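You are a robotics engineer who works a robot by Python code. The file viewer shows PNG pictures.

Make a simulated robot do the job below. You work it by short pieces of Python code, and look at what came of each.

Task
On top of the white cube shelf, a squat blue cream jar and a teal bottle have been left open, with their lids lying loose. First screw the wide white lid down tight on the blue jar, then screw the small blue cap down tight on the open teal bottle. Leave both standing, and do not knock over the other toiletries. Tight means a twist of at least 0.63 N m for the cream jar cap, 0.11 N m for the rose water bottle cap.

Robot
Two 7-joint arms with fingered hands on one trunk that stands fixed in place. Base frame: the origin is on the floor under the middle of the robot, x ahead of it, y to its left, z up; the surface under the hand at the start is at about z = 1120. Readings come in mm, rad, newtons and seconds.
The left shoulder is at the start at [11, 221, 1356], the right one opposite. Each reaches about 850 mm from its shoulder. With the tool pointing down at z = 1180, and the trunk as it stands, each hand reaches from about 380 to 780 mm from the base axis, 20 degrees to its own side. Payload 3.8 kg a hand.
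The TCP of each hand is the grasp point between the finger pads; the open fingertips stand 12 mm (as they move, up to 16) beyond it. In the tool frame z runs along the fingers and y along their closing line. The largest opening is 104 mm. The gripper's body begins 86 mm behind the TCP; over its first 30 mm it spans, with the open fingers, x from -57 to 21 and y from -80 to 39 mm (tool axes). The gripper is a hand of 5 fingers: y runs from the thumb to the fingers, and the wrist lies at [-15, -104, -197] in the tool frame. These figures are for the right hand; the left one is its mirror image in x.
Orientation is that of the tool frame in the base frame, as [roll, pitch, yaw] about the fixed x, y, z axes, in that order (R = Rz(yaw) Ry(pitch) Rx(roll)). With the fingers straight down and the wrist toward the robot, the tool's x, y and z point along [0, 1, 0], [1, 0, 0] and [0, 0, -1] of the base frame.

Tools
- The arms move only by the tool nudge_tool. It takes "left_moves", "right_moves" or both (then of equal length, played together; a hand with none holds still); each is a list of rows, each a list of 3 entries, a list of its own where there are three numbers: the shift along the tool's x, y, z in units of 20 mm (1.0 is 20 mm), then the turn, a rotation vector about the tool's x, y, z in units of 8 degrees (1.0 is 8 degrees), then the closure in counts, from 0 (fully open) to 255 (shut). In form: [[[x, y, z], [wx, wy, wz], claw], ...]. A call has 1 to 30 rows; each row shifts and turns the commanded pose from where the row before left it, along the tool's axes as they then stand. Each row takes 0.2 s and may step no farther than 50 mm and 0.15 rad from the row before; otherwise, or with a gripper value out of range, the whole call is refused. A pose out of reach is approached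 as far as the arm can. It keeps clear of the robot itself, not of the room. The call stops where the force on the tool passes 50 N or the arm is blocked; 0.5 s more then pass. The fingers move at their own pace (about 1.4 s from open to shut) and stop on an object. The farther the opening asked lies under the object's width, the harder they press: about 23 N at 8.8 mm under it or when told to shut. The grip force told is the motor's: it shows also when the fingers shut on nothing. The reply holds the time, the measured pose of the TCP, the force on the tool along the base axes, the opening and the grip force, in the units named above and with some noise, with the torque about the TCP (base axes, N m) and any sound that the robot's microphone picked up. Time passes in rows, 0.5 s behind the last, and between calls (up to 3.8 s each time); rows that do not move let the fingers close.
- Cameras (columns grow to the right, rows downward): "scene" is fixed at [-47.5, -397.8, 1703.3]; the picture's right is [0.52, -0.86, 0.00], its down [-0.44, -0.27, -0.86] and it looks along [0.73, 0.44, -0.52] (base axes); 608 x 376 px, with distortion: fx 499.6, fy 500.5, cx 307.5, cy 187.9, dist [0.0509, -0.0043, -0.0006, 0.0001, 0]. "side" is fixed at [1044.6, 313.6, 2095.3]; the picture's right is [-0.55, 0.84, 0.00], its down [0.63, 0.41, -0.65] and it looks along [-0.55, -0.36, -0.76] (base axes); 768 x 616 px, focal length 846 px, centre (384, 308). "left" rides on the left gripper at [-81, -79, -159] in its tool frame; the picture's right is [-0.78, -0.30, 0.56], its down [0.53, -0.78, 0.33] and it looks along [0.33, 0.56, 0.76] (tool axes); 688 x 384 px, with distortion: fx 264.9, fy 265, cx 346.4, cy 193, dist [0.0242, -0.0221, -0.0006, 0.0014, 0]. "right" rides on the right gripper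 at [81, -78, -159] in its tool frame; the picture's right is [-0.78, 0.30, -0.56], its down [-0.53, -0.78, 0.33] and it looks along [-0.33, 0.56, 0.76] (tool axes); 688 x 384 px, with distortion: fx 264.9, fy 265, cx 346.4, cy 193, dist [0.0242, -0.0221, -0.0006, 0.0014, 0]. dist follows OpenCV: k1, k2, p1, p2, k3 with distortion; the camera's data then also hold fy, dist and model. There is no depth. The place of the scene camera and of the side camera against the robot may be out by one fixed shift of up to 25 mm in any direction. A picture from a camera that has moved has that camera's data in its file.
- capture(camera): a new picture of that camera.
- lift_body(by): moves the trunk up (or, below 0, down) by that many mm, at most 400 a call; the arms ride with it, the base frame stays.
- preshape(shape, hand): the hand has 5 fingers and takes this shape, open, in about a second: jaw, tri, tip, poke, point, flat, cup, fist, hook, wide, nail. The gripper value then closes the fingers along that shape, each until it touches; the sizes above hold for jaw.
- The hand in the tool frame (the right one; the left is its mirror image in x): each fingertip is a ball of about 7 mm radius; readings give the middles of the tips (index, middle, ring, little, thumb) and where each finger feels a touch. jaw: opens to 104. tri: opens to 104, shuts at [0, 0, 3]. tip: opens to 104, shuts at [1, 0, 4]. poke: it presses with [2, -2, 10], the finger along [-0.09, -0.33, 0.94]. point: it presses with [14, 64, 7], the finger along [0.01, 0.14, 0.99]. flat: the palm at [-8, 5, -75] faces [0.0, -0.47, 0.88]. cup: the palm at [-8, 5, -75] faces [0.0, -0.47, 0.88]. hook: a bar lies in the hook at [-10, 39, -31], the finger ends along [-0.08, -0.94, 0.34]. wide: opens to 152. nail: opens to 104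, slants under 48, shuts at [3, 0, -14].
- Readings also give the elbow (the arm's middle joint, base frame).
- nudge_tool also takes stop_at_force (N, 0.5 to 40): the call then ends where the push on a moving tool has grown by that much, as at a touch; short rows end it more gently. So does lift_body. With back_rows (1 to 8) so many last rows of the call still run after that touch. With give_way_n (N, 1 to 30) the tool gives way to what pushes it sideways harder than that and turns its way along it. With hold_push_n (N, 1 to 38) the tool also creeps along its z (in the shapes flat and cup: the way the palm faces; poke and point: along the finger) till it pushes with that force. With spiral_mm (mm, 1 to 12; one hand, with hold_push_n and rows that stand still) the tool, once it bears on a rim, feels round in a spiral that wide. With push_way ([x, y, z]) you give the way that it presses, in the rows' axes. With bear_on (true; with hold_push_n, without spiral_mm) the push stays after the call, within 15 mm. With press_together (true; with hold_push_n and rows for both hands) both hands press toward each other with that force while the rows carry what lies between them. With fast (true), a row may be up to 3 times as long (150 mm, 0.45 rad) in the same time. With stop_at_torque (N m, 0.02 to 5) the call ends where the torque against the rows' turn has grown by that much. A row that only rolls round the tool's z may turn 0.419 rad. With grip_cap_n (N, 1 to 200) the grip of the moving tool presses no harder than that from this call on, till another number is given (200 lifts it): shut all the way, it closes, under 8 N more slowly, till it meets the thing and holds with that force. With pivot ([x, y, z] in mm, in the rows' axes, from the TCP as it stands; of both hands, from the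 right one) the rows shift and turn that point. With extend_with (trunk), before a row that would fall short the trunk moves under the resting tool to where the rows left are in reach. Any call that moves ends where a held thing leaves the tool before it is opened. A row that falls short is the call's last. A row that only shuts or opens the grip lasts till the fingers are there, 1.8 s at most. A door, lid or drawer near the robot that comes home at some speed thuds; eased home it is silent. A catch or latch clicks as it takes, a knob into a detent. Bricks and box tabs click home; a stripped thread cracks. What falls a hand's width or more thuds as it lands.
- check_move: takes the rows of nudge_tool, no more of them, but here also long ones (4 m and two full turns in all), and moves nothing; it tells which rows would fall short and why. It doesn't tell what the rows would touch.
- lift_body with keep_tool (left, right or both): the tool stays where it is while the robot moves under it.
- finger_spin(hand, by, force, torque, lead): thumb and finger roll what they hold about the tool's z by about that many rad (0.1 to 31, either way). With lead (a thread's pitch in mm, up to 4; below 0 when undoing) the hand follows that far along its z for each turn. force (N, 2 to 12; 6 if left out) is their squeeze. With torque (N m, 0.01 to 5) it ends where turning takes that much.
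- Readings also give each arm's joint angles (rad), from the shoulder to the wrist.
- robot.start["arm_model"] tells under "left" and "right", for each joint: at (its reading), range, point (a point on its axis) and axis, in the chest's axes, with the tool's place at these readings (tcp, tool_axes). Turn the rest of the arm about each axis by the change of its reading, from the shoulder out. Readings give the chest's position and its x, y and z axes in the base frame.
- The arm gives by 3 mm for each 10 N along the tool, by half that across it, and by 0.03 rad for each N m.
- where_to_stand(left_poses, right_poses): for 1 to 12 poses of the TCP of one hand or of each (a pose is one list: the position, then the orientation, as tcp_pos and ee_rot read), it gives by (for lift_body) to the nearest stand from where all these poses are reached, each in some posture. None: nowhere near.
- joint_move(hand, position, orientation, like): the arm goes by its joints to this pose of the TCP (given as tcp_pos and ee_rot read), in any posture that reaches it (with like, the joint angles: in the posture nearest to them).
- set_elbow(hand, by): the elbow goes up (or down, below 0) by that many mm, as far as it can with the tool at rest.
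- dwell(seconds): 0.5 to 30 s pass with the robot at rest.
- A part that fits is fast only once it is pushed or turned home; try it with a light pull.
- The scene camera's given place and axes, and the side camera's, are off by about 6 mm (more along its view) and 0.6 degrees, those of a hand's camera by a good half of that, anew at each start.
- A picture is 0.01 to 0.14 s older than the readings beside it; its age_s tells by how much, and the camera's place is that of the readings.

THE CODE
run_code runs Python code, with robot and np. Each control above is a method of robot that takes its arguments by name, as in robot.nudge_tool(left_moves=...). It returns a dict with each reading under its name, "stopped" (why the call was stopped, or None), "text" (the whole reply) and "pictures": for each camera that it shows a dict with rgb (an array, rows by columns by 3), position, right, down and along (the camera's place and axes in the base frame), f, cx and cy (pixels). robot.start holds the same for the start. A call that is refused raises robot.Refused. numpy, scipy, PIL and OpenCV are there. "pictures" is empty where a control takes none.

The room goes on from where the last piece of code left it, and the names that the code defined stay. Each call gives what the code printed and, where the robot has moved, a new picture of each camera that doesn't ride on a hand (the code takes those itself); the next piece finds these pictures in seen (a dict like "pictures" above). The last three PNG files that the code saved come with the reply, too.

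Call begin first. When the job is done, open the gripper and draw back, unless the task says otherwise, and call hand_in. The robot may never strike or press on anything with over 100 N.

Request:
begin()

```text
The code runs in /workdir/runs/start0.
t: 0.0
left_tcp_pos: [566.9, 149.0, 1430.6]
left_ee_rot: [-3.14, -0.001, 1.571]
left_ft_force: [-0.1, -0.7, 1.0]
left_ft_torque: [-0.01, 0.04, 0.0]
left_width: 103.5
left_finger_force: 0.0
left_shape: jaw
left_fingertips: [[-5.9, 57.6, 2.7], [10.7, 58.8, 3.3], [28.2, 59.8, 1.1], [43.0, 56.5, -19.2], [-0.1, -58.9, 2.3]]
left_joint angles: [1.682, 0.44, -0.857, 1.299, 0.962, -1.833, 0.6]
left_elbow: [283.9, 325.8, 1401.5]
right_tcp_pos: [439.9, -257.9, 1376.8]
right_ee_rot: [3.141, 0.0, 1.571]
right_ft_force: [-0.6, -0.4, 0.0]
right_ft_torque: [-0.03, -0.03, 0.04]
right_width: 103.6
right_finger_force: 0.0
right_shape: jaw
right_fingertips: [[6.1, 58.4, 2.8], [-10.6, 58.5, 3.8], [-27.0, 59.3, 0.4], [-44.0, 56.6, -18.7], [0.1, -59.2, 2.1]]
right_joint angles: [1.878, 1.166, -1.239, 1.962, -1.688, 1.635, -2.372]
right_elbow: [139.7, -478.3, 1407.7]
trunk travel left (down, up): [-425.0, 31.0]
chest position: [-28.3, 0.5, 1355.2]
chest axes: [[1.0, 0.0004, -0.0036], [-0.0004, 1.0, 0.0], [0.0036, 0.0, 1.0]]
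at 0 s; pictures: scene, side
```

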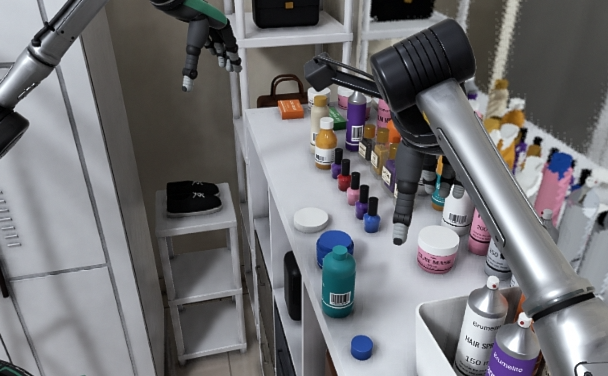

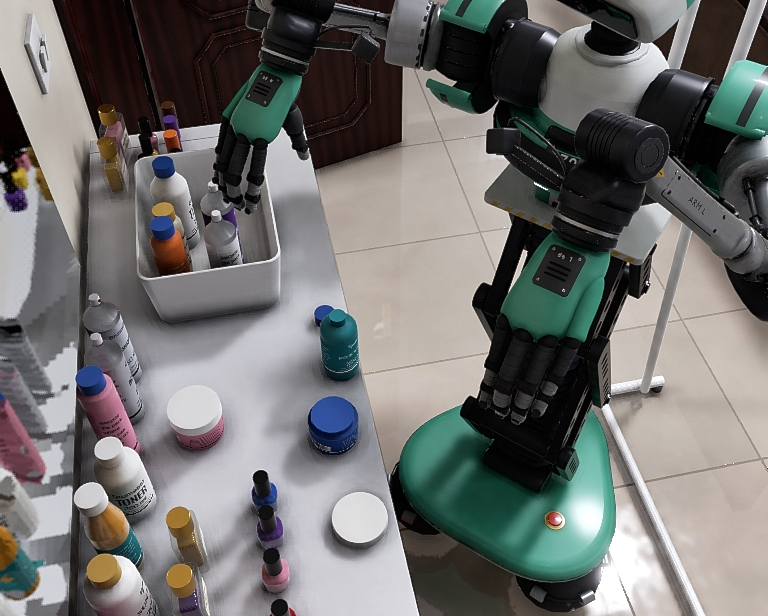

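```python
import numpy as np, cv2
from PIL import Image
print(robot.start.keys())
print(robot.start['arm_model'])
P={}
for c in ['scene','side','left','right']:
    r=robot.capture(camera=c)
    P[c]=r['pictures'][c]
    print(c,{k:v for k,v in P[c].items() if k!='rgb'})
def save(img,name,s=1,box=None):
    im=Image.fromarray(img)
    if box: im=im.crop(box)
    im=im.resize((int(im.width*s),int(im.height*s)),Image.LANCZOS); im.save(name)
save(P['left']['rgb'],'l.png',2);save(P['right']['rgb'],'r.png',2)
save(P['side']['rgb'],'s.png',4,(250,280,430,570))
```

```text
dict_keys(['stopped', 'text', 't', 'left_tcp_pos', 'left_ee_rot', 'left_ft_force', 'left_ft_torque', 'left_width', 'left_finger_force', 'left_shape', 'left_fingertips', 'left_joint angles', 'left_elbow', 'right_tcp_pos', 'right_ee_rot', 'right_ft_force', 'right_ft_torque', 'right_width', 'right_finger_force', 'right_shape', 'right_fingertips', 'right_joint angles', 'right_elbow', 'trunk travel left (down, up)', 'chest position', 'chest axes', 'pictures', 'arm_model'])
{'left': {'at': [1.68285, 0.44, -0.85748, 1.29905, 0.9622, -1.83329, 0.60022], 'range': [[-1.15192, 2.96706], [-0.40143, 2.56563], [-2.56563, 2.56563], [0.03491, 2.51327], [-2.86234, 2.86234], [-2.00713, 2.00713], [-3.00197, 3.00197]], 'point': [[39.7, 152.1, 0.3], [39.7, 221.2, 0.2], [118.5, 258.5, 9.1], [309.6, 325.3, 50.2], [383.5, 285.7, 119.9], [490.3, 164.2, 273.4], [523.5, 164.3, 229.6]], 'axis': [[0.0, -1.0, 0.0], [-0.1121, 0.0, 0.9937], [-0.8991, -0.4259, -0.1014], [0.3617, -0.5921, -0.7201], [-0.479, 0.5446, -0.6884], [-0.4494, -0.8258, -0.3406], [-0.6039, -0.0002, 0.7971]], 'slides': [False, False, False, False, False, False, False], 'tcp': [595.3, 149.2, 76.4], 'tool_axes': [[-0.0009, 1.0, -0.0005], [1.0, 0.0009, 0.0026], [0.0026, -0.0005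, -1.0]]}, 'right': {'at': [1.8771, 1.16658, -1.23918, 1.96088, -1.68843, 1.6345, -2.37208], 'range': [[-1.15192, 2.96706], [-0.40143, 2.56563], [-2.56563, 2.56563], [0.03491, 2.51327], [-2.86234, 2.86234], [-2.00713, 2.00713], [-3.00197, 3.00197]], 'point': [[39.7, -152.0, 0.3], [39.7, -221.0, 0.3], [72.6, -301.6, 10.7], [170.8, -478.5, 51.9], [245.2, -426.7, 112.4], [364.1, -272.0, 220.5], [397.4, -272.0, 176.7]], 'axis': [[0.0, -1.0, 0.0], [0.3018, 0.0, -0.9534], [0.375, -0.9194, 0.1187], [-0.5707, -0.128, 0.8111], [0.5331, 0.6936, 0.4845], [-0.5534, 0.719, -0.4205], [0.6048, -0.0003, -0.7964]], 'slides': [False, False, False, False, False, False, False], 'tcp': [469.3, -257.0, 23.6], 'tool_axes': [[0.001, 1.0, 0.0004], [1.0, -0.001, 0.0037], [0.0037, 0.0004, -1.0]]}}
scene {'position': array([ -47.5, -397.8, 1703.3]), 'right': array([ 0.5184, -0.8551,  0.    ]), 'down': array([-0.443 , -0.2686, -0.8554]), 'along': array([ 0.7314,  0.4435, -0.518 ]), 'f': 499.6, 'cx': 307.5, 'cy': 187.9, 'fy': 500.5, 'dist': array([ 0.0509, -0.0043, -0.0006,  0.0001,  0.    ]), 'model': 'radial', 'age_s': 0.04}
side {'position': array([1044.6,  313.6, 2095.3]), 'right': array([-0.5481,  0.8364,  0.    ]), 'down': array([ 0.6332,  0.4149, -0.6534]), 'along': array([-0.5465, -0.3581, -0.757 ]), 'f': 846.2, 'cx': 384.0, 'cy': 308.0, 'age_s': 0.019}
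left {'position': array([ 489.1,   67.7, 1588. ]), 'right': array([-0.2959, -0.776 , -0.557 ]), 'down': array([-0.7765,  0.5349, -0.3328]), 'along': array([ 0.5562,  0.3341, -0.7608]), 'f': 264.9, 'cx': 346.4, 'cy': 193.0, 'fy': 265.0, 'dist': array([ 0.0242, -0.0221, -0.0006,  0.0014,  0.    ]), 'model': 'radial', 'age_s': 0.021}
right {'position': array([ 361.6, -177. , 1534.1]), 'right': array([ 0.2963, -0.7765,  0.5562]), 'down': array([-0.7762, -0.5351, -0.3334]), 'along': array([ 0.5565, -0.3329, -0.7612]), 'f': 264.9, 'cx': 346.4, 'cy': 193.0, 'fy': 265.0, 'dist': array([ 0.0242, -0.0221, -0.0006,  0.0014,  0.    ]), 'model': 'radial', 'age_s': 0.022}
at 0 s; pictures: l.png, r.png, s.png
```

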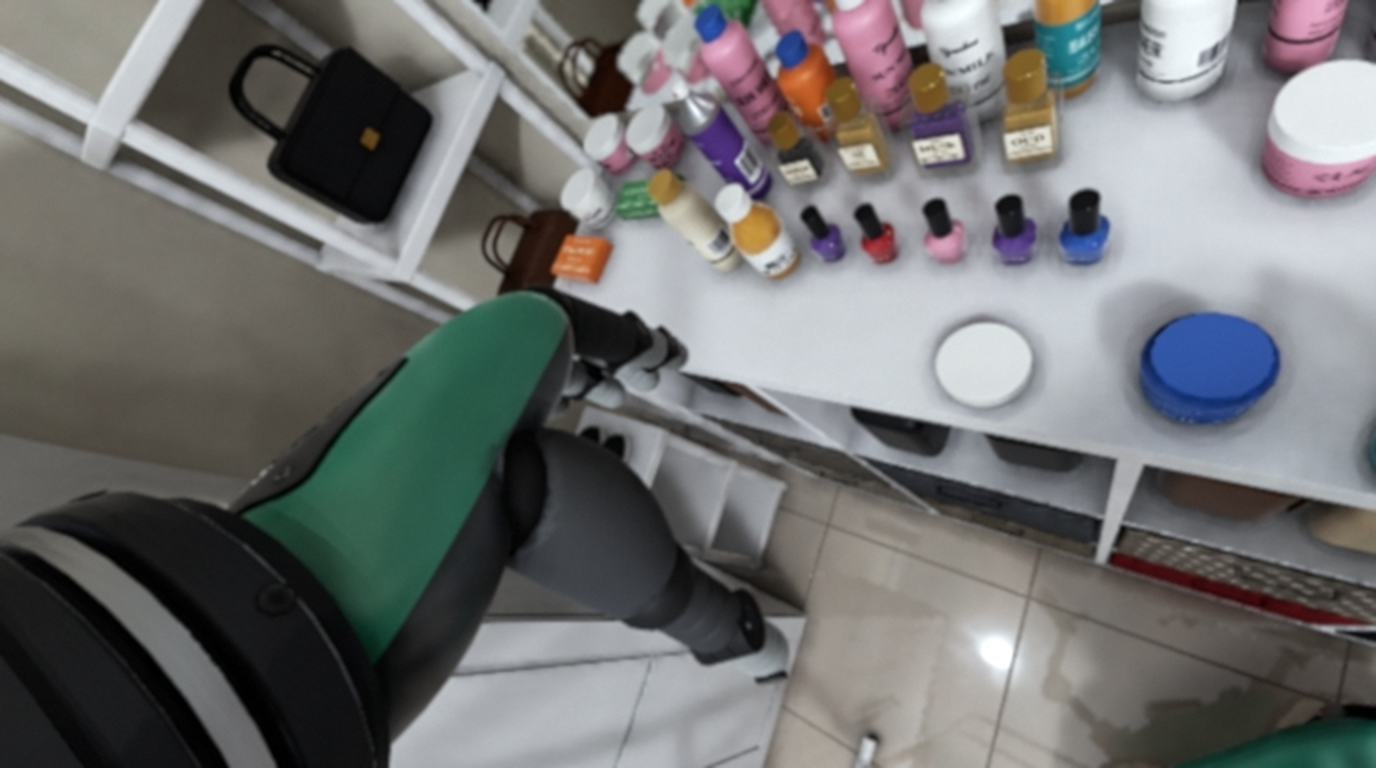

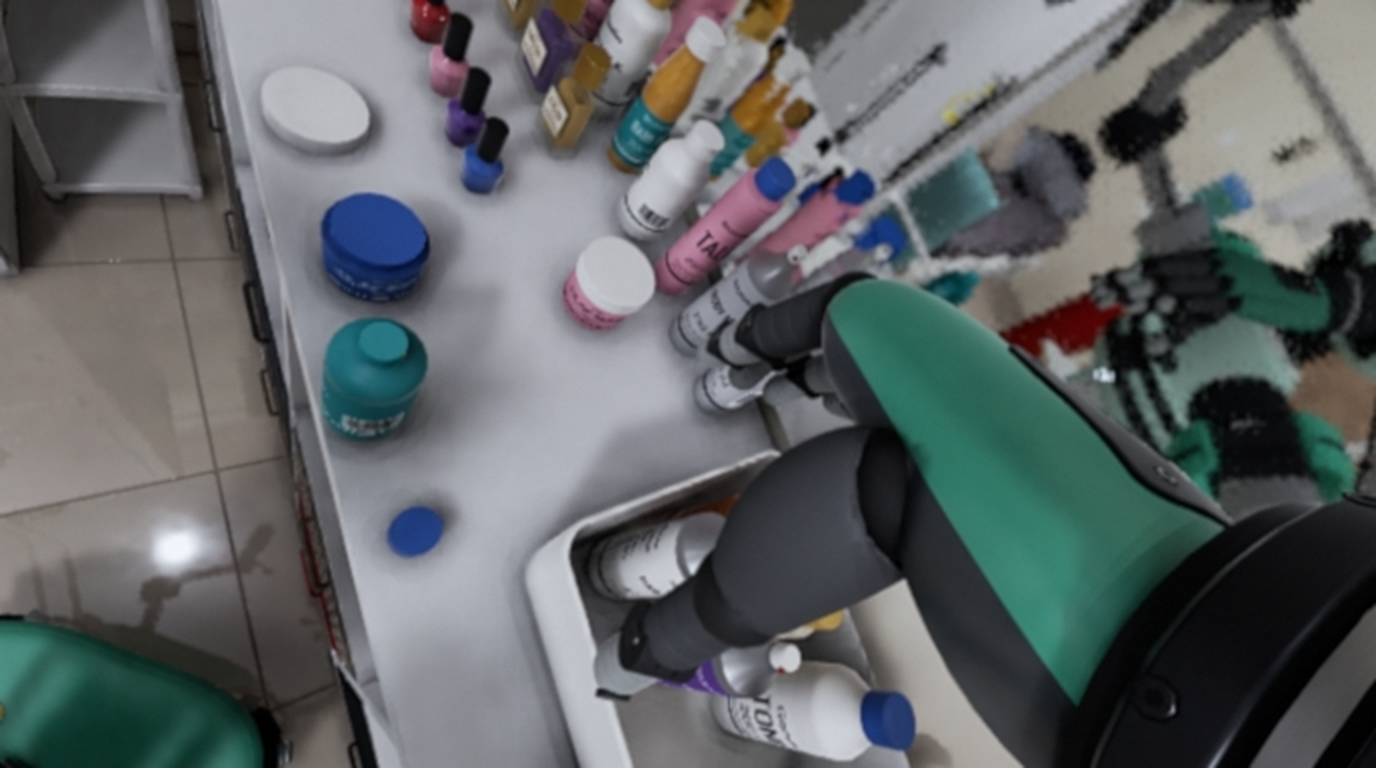

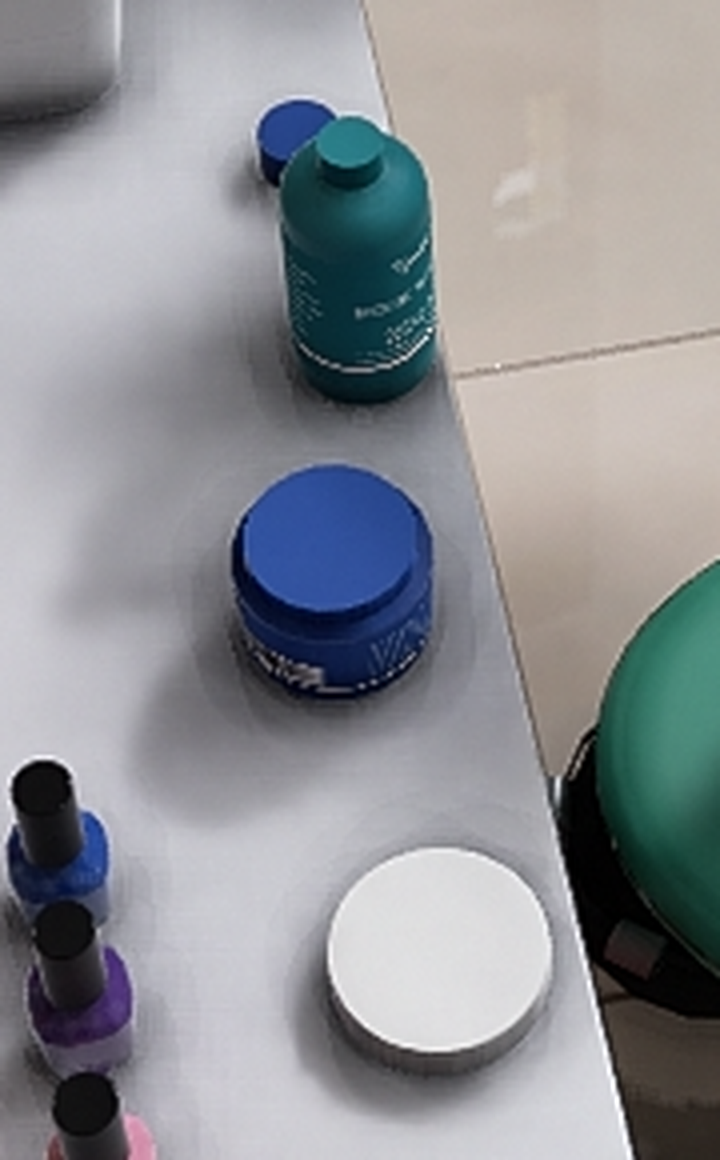

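```python
from scipy.spatial.transform import Rotation as Rot
from scipy.optimize import least_squares
def Kd(p):
    K=np.array([[p['f'],0,p['cx']],[0,p.get('fy',p['f']),p['cy']],[0,0,1.]]); d=np.array(p.get('dist',np.zeros(5)),float)
    return K,d
def ray(p,u,v):
    K,d=Kd(p)
    x,y=cv2.undistortPoints(np.array([[[u,v]]],float),K,d)[0,0]
    r=x*p['right']+y*p['down']+p['along']; return p['position'],r/np.linalg.norm(r)
def proj(p,X):
    K,d=Kd(p); X=np.atleast_2d(X).astype(float)-p['position']
    C=np.stack([X@p['right'],X@p['down'],X@p['along']],1)
    return cv2.projectPoints(C,np.zeros(3),np.zeros(3),K,d)[0][:,0]
def onz(p,u,v,z):
    o,r=ray(p,u,v); return o+r*(z-o[2])/r[2]
def tri(obs):
    A=np.zeros((3,3));b=np.zeros(3);rs=[]
    for p,u,v in obs:
        o,r=ray(p,u,v);M=np.eye(3)-np.outer(r,r);A+=M;b+=M@o;rs.append((o,M))
    X=np.linalg.solve(A,b); return X,[round(float(np.linalg.norm(M@(X-o))),1) for o,M in rs]
np.set_printoptions(precision=1,suppress=True)
pts={'lid':dict(left=(492,182),right=(157.5,52),side=(360,517.5),scene=(311,217)),
'jar':dict(left=(606,177),right=(187.5,114.5),side=(332.7,414.5),scene=(334,241)),
'bottle':dict(right=(191.5,170),side=(337.5,316),scene=(340,250)),
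'cap':dict(right=(207.5,265.5),side=(324,313),scene=(362,344))}
for k,v in pts.items():
    print(k,tri([(P[c],*uv) for c,uv in v.items()]))
    if 'left' in v: print('  hands',tri([(P[c],*v[c]) for c in ['left','right']]))
save(P['scene']['rgb'],'s.png',5,(270,180,470,376))
save(P['right']['rgb'],'r.png',4,(100,20,300,300))
save(P['left']['rgb'],'l.png',5,(440,120,688,240))
```

```text
lid (array([ 661.6,   22.7, 1143.4]), [7.6, 1.3, 4.9, 6.0])
  hands (array([ 666.4,   22.3, 1143.7]), [3.2, 3.2])
jar (array([ 578.2,  -75. , 1178.6]), [10.9, 1.0, 6.4, 7.9])
  hands (array([ 585.7,  -74.9, 1175.7]), [5.0, 5.0])
bottle (array([ 479.5, -133. , 1244.9]), [5.1, 3.4, 4.4])
cap (array([ 420.3, -203.9, 1145.3]), [6.2, 4.0, 4.5])
at 0 s; pictures: s.png, r.png, l.png
```

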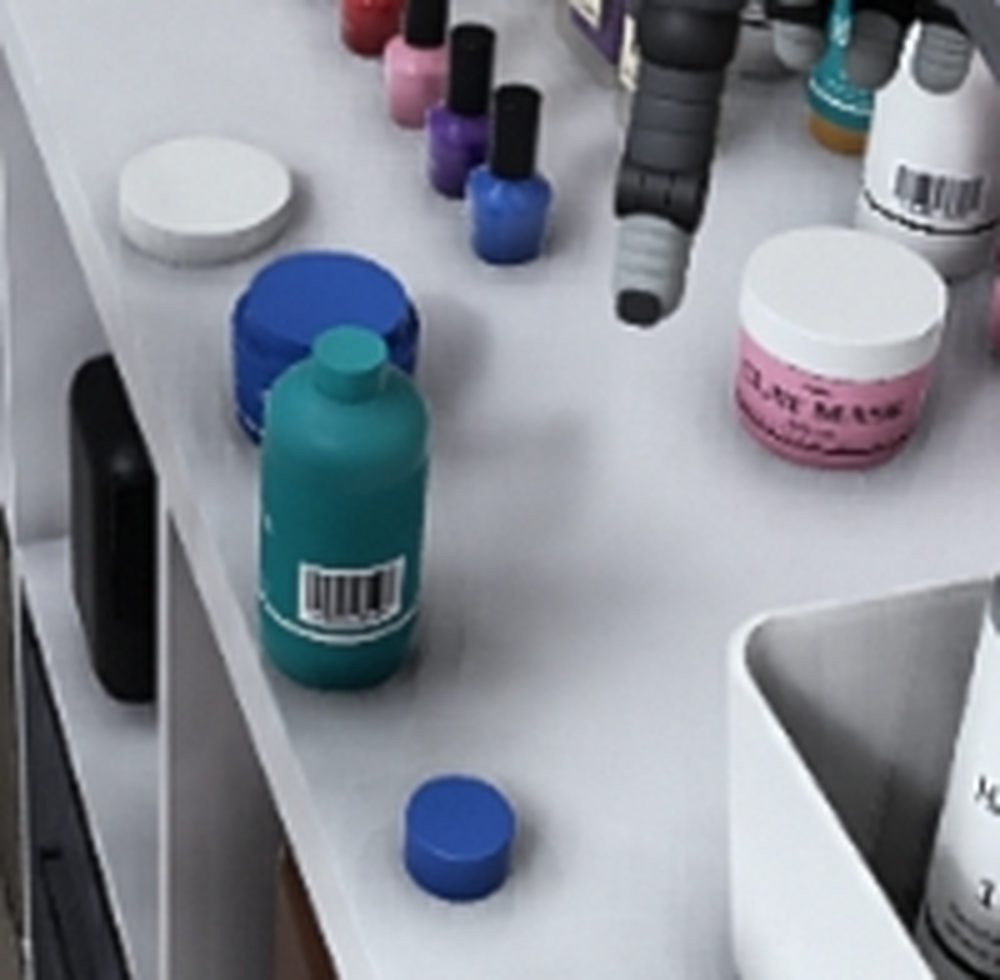

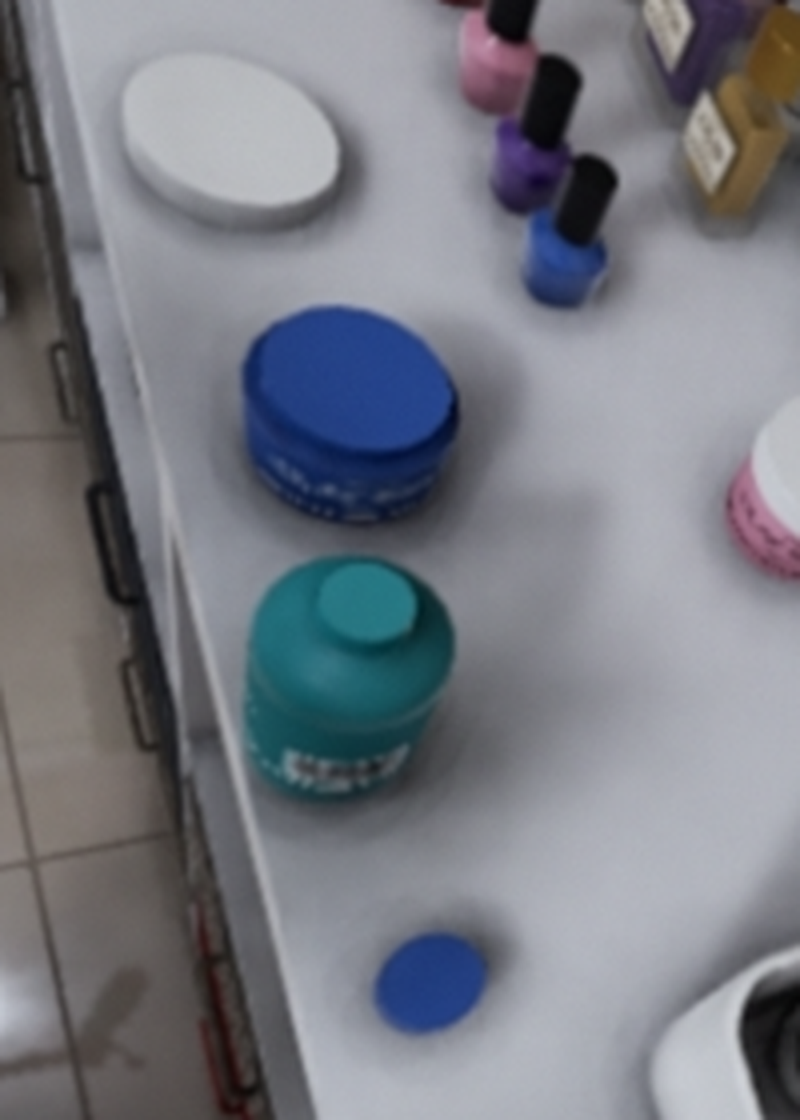

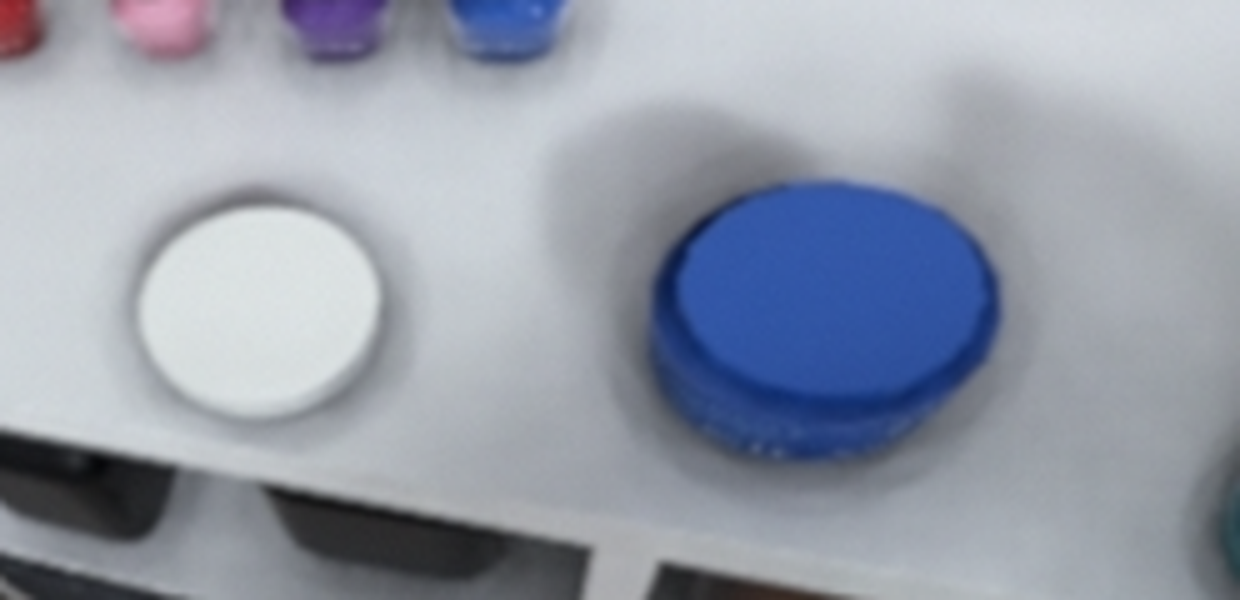

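```python
def ortho(p,z,xr=(250,950),yr=(-550,250),s=1.3,grid=50):
    # image: up=+x, left=+y
    H=int((xr[1]-xr[0])*s);W=int((yr[1]-yr[0])*s)
    ii,jj=np.mgrid[0:H,0:W]
    X=np.stack([xr[1]-ii/s,yr[1]-jj/s,np.full(ii.shape,z)],-1).reshape(-1,3)
    uv=proj(p,X).reshape(H,W,2).astype(np.float32)
    im=cv2.remap(p['rgb'],uv[...,0],uv[...,1],cv2.INTER_CUBIC).copy()
    for x in range(int(np.ceil(xr[0]/grid)*grid),int(xr[1])+1,grid):
        i=int((xr[1]-x)*s);cv2.line(im,(0,i),(W,i),(255,255,0),1);cv2.putText(im,str(x),(2,i-2),0,0.45,(255,0,0),1)
    for y in range(int(np.ceil(yr[0]/grid)*grid),int(yr[1])+1,grid):
        j=int((yr[1]-y)*s);cv2.line(im,(j,0),(j,H),(255,255,0),1);cv2.putText(im,str(y),(j+2,12),0,0.45,(255,0,0),1)
    return im
save(ortho(P['side'],1122),'s.png');save(ortho(P['right'],1122),'r.png');save(ortho(P['left'],1122),'l.png')
```

```text
at 0 s; pictures: s.png, r.png, l.png
```

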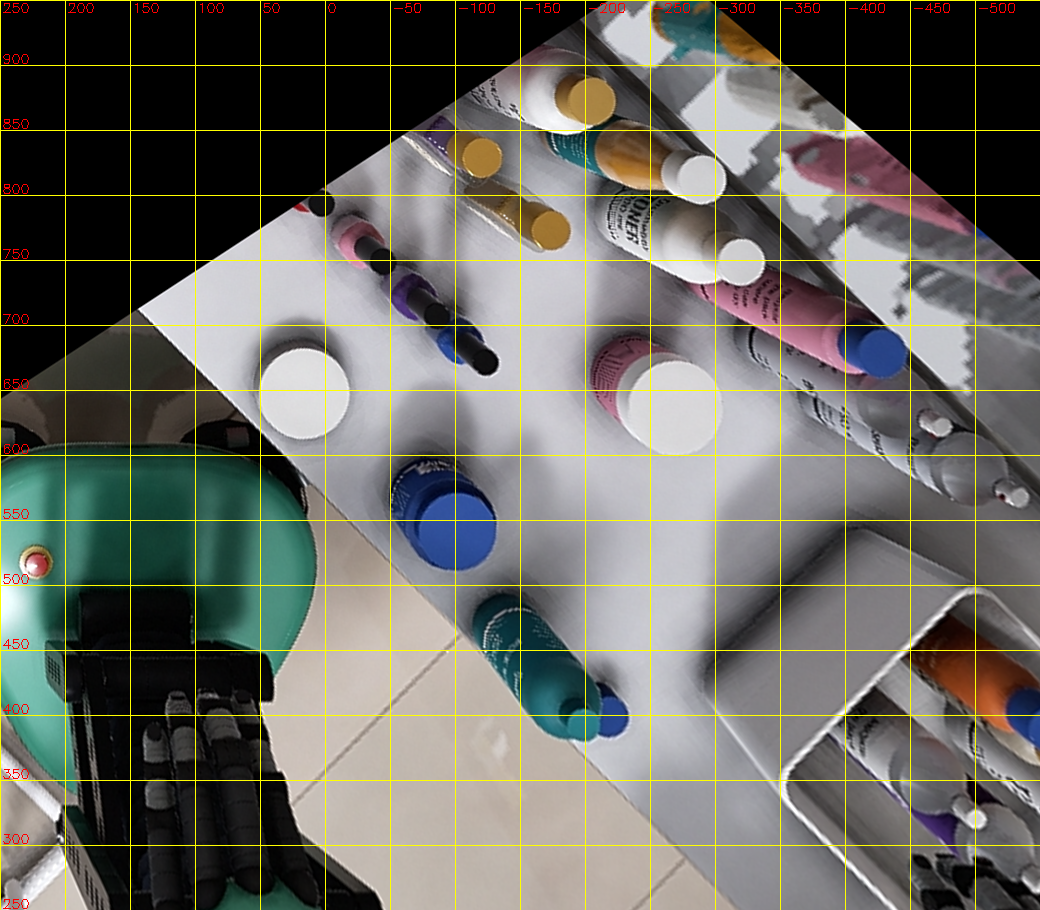

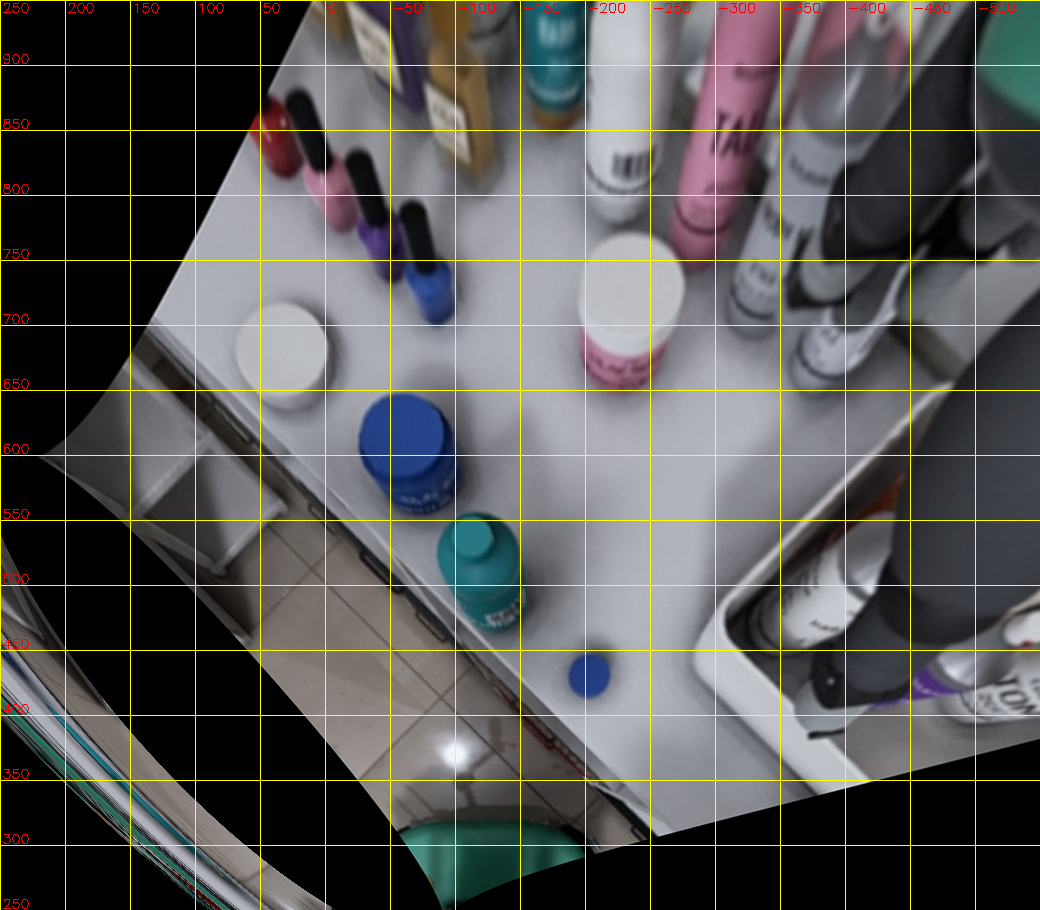

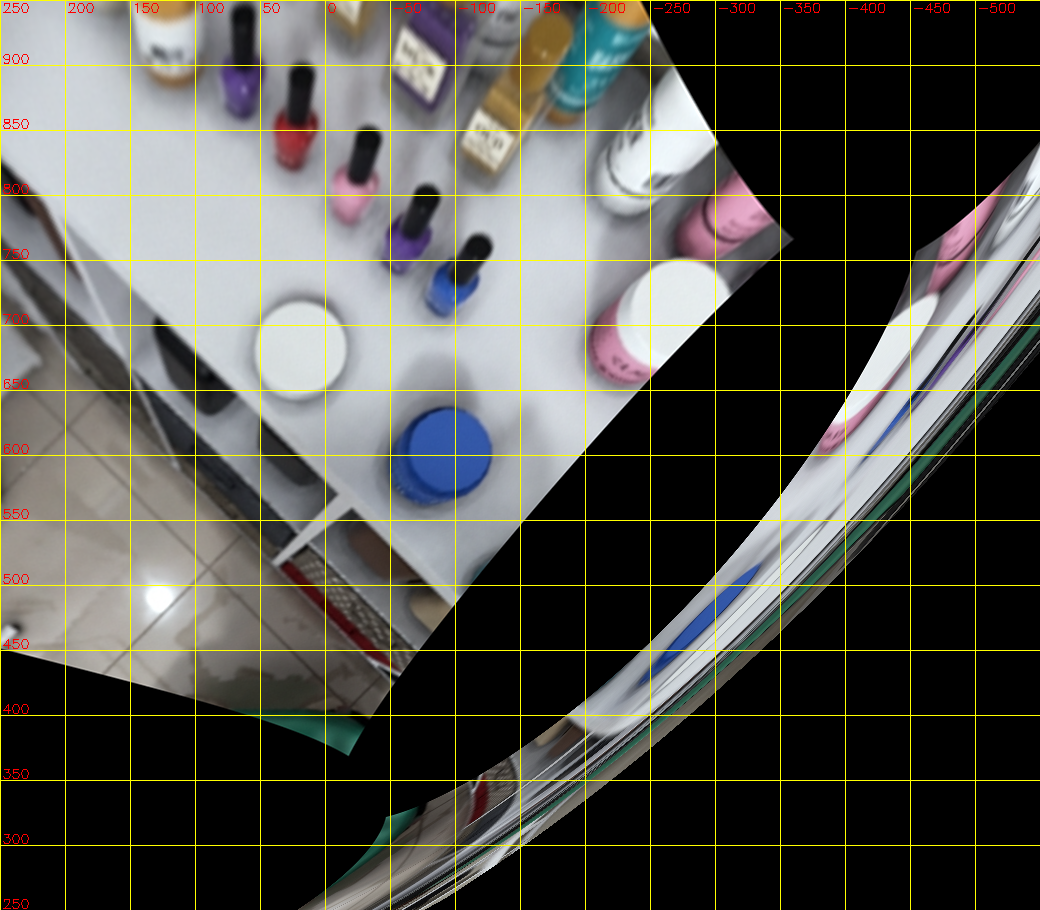

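```python
import time
for sh in ['tri','tip','nail','jaw']:
    r=robot.preshape(shape=sh,hand='left')
    print(sh,r['left_fingertips'],r['left_width'])
    if sh in('tri','tip'):
        a=robot.capture(camera='scene')['pictures']['scene']['rgb']; b=robot.capture(camera='side')['pictures']['side']['rgb'];c=robot.capture(camera='left')['pictures']['left']['rgb']
        A=Image.fromarray(a).crop((130,0,280,120)).resize((750,600),Image.LANCZOS);B=Image.fromarray(b).crop((450,230,630,440)).resize((514,600),Image.LANCZOS)
        C=Image.fromarray(c).crop((200,100,450,384)).resize((528,600),Image.LANCZOS)
        im=Image.new('RGB',(1792,600));im.paste(A,(0,0));im.paste(B,(750,0));im.paste(C,(1264,0));im.save(sh+'.png')
print(r['text'])
```

```text
tri [[-7.7, 58.9, 2.6], [8.7, 58.9, 4.5], [25.3, -8.7, -50.1], [36.3, -9.3, -55.3], [-0.1, -58.9, 2.3]] 102.3
tip [[-0.7, 54.9, 3.7], [8.5, -4.3, -41.3], [24.4, -6.8, -55.2], [35.3, -8.8, -61.8], [-0.1, -58.9, 2.3]] 99.9
nail [[-0.7, 58.1, 2.2], [8.9, -4.5, -46.6], [24.4, -6.8, -55.2], [35.3, -8.8, -61.8], [-0.1, -58.9, 2.3]] 104.0
jaw [[-6.0, 57.2, 3.3], [11.6, 53.0, 4.3], [27.7, 54.3, 2.7], [43.2, 45.8, -15.2], [-0.1, -58.9, 2.3]] 98.2
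t: 3.6
left_tcp_pos: [567.0, 148.9, 1430.6]
left_ee_rot: [-3.14, -0.001, 1.57]
left_ft_force: [0.3, 0.3, 0.3]
left_ft_torque: [-0.01, 0.02, -0.02]
left_width: 98.2
left_finger_force: 0.1
left_shape: jaw
left_fingertips: [[-6.0, 57.2, 3.3], [11.6, 53.0, 4.3], [27.7, 54.3, 2.7], [43.2, 45.8, -15.2], [-0.1, -58.9, 2.3]]
left_joint angles: [1.682, 0.44, -0.857, 1.299, 0.962, -1.833, 0.6]
left_elbow: [283.9, 325.8, 1401.5]
right_tcp_pos: [439.8, -258.1, 1376.8]
right_ee_rot: [3.141, 0.0, 1.569]
right_ft_force: [-0.9, 0.6, -0.2]
right_ft_torque: [0.0, -0.02, 0.02]
right_width: 103.6
right_finger_force: 0.0
right_shape: jaw
right_fingertips: [[6.1, 58.4, 2.8], [-10.6, 58.5, 3.8], [-27.0, 59.3, 0.4], [-44.0, 56.6, -18.7], [0.1, -59.2, 2.1]]
right_joint angles: [1.878, 1.166, -1.239, 1.962, -1.688, 1.635, -2.372]
right_elbow: [139.7, -478.3, 1407.7]
trunk travel left (down, up): [-425.0, 31.0]
chest position: [-28.3, 0.5, 1355.2]
chest axes: [[1.0, 0.0, -0.0036], [0.0, 1.0, 0.0], [0.0036, 0.0, 1.0]]
at 4 s; pictures: scene, side, tri.png, tip.png
```

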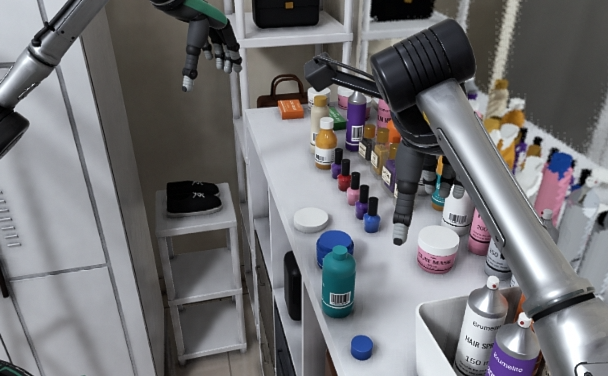

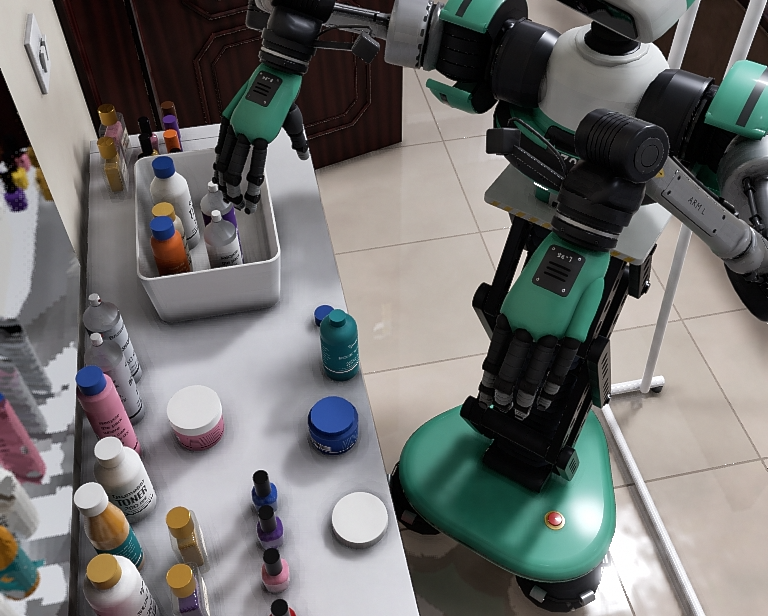

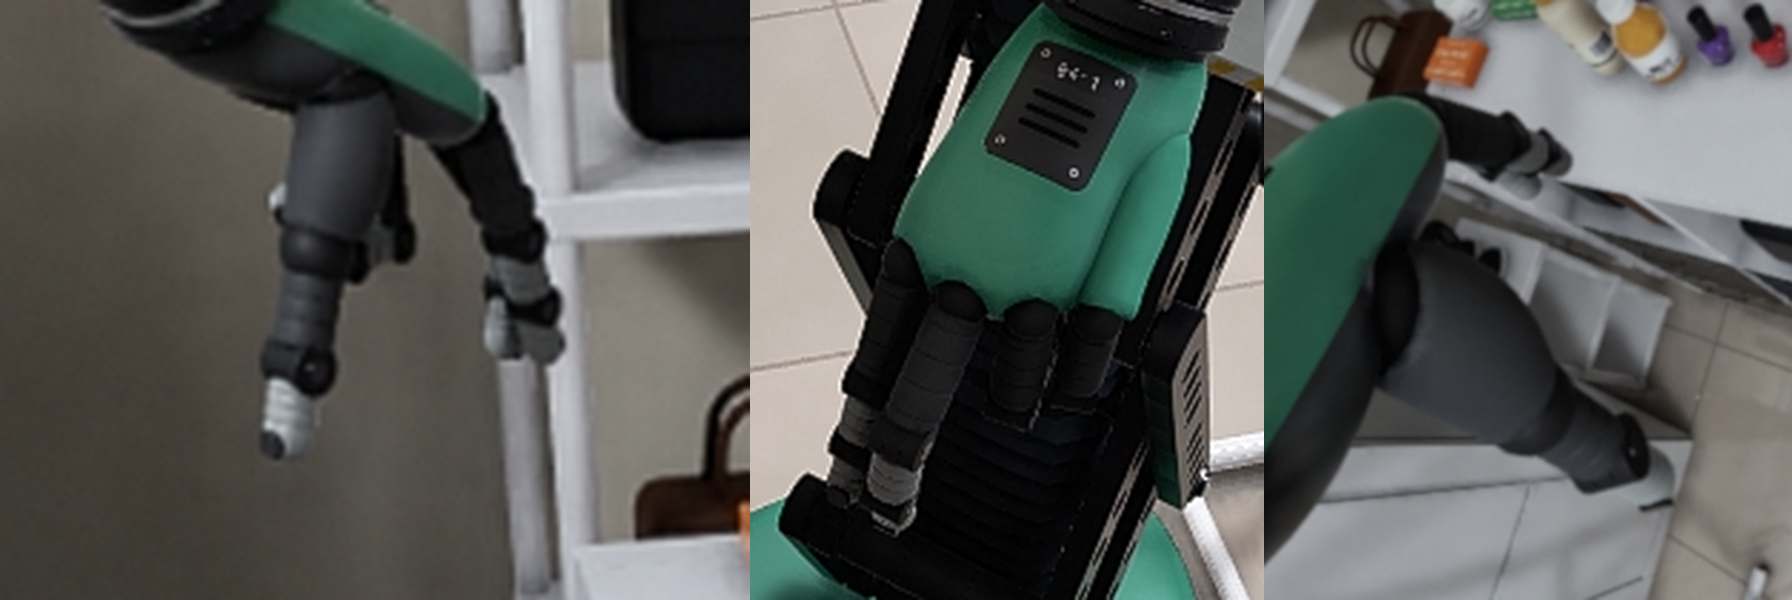

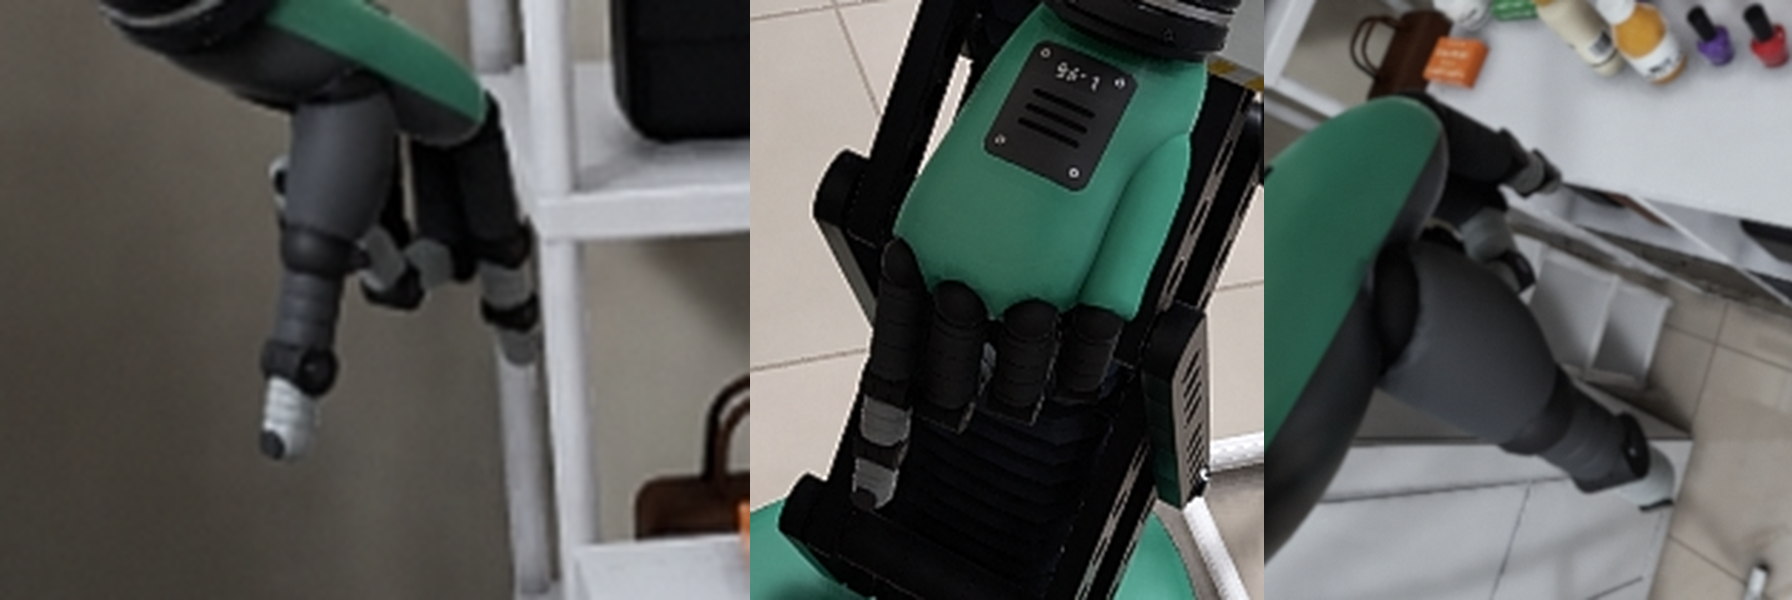

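```python
S={'r':r}
LOG=[]
def upd(r):
    S['r']=r; return r
def pose(h,r=None):
    r=r or S['r']; return np.array(r[h+'_tcp_pos'],float),Rot.from_euler('xyz',r[h+'_ee_rot']).as_matrix()
def Rdown(hd):  # tool z down, tool y heading hd (deg)
    a=np.radians(hd); y=np.array([np.cos(a),np.sin(a),0]); z=np.array([0,0,-1.]); return np.stack([np.cross(y,z),y,z],1)
def Rside(hd,tilt=0): # left hand, z heading hd, tilted down
    a=np.radians(hd);t=np.radians(tilt)
    z=np.array([np.cos(a)*np.cos(t),np.sin(a)*np.cos(t),-np.sin(t)]); y=np.array([-np.sin(a),np.cos(a),0]); return np.stack([np.cross(y,z),y,z],1)
def eul(R): return [float(v) for v in Rot.from_matrix(R).as_euler('xyz')]
def mkrows(p0,R0,p1,R1,claw,step=20,ang=0.1,n=None):
    p1=np.array(p1,float); rv=Rot.from_matrix(R0.T@R1).as_rotvec()
    n=n or max(1,int(np.ceil(max(np.linalg.norm(p1-p0)/step,np.linalg.norm(rv)/ang))))
    rows=[];R=R0.copy();d=(p1-p0)/n;dR=Rot.from_rotvec(rv/n).as_matrix()
    for i in range(n):
        rows.append([[float(v) for v in R.T@d/20],[float(v) for v in np.degrees(rv/n)/8],int(claw)]); R=R@dR
    return rows
CL={'left':0,'right':0}
def show(h,r=None):
    r=r or S['r']; p,R=pose(h,r)
    print(h,'t',r['t'],'p',p,'hd_y %.1f'%np.degrees(np.arctan2(R[1,1],R[0,1])),'z',np.round(R[:,2],3).tolist(),'F',r[h+'_ft_force'],'T',r[h+'_ft_torque'],'w',r[h+'_width'],'g',r[h+'_finger_force'],'stop',r['stopped'])
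def extra(r):
    known=('t:','left_tcp','left_ee','left_ft','left_width','left_finger_f','left_shape','left_fingertips','left_joint','left_elbow','right_tcp','right_ee','right_ft','right_width','right_finger_f','right_shape','right_fingertips','right_joint','right_elbow','trunk travel','chest')
    for l in r['text'].splitlines():
        if not l.startswith(known): print('   |',l)
def nudge(h,rows,quiet=False,**k):
    r=upd(robot.nudge_tool(**{h+'_moves':rows},**k)); CL[h]=rows[-1][2]
    if not quiet: show(h); extra(r)
    return r
def goto(h,p1,R1=None,claw=None,step=20,ang=0.1,quiet=False,**k):
    p0,R0=pose(h); R1=R0 if R1 is None else R1; claw=CL[h] if claw is None else claw
    rows=mkrows(p0,R0,p1,R1,claw,step,ang)
    for i in range(0,len(rows),30):
        r=nudge(h,rows[i:i+30],quiet,**k)
        if r['stopped']: break
    return r
def chk(h,*poses):
    p0,R0=pose(h); rows=[]
    for p1,R1 in poses:
        rows+=mkrows(p0,R0,p1,R1,0,step=400,ang=0.5); p0,R0=np.array(p1,float),R1
    print(len(rows),robot.check_move(**{h+'_moves':rows})['text'])
def cap(c):
    r=robot.capture(camera=c); p=r['pictures'][c]
    if 'left_tcp_pos' in r: upd(r)
    if c in('left','right'): p['pose']=pose(c)
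    p['cam']=c
    return p
print(robot.capture(camera='left').keys())
for uv in [(165,376),(100,376),(182,368),(245,352)]: print(onz(P['scene'],*uv,0))
chk('left',((470,130,1300),Rside(-55,45)),((470,90,1210),Rside(-55)),((584,-72,1190),Rside(-55)))
chk('right',((560,-100,1350),Rdown(20)),((665,23,1250),Rdown(30)),((665,23,1130),Rdown(30)),((584,-72,1200),Rdown(30)),((584,-72,1170),Rdown(90)),((584,-72,1170),Rdown(-30)))
```

```text
dict_keys(['stopped', 'text', 'taken', 'pictures'])
[808.4 793.6   0. ]
[ 676.6 1017.9    0. ]
[871.8 762.2   0. ]
[1069.2  590.3    0. ]
5 every row is in reach
left fingertips at the last pose, as now bent (base frame): [[633.0, -41.0, 1195.0], [630.0, -45.0, 1178.0], [630.0, -43.0, 1161.0], [614.0, -33.0, 1146.0], [537.0, -108.0, 1189.0]]
12 right hand would fall short: row 2, 5, 6, 7, 8, 9 (row 2: joint 7 at its end (1 is at the shoulder); short by 5.0 mm and 0.0 rad; another posture of the arm reaches the last pose; with extend_with the robot looks for a place from which the rows are in reach)
right fingertips at the last pose, as now bent (base frame): [[638.0, -95.0, 1168.0], [630.0, -110.0, 1167.0], [622.0, -125.0, 1171.0], [613.0, -137.0, 1190.0], [534.0, -41.0, 1169.0]]
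at 4 s; pictures: scene, side
```

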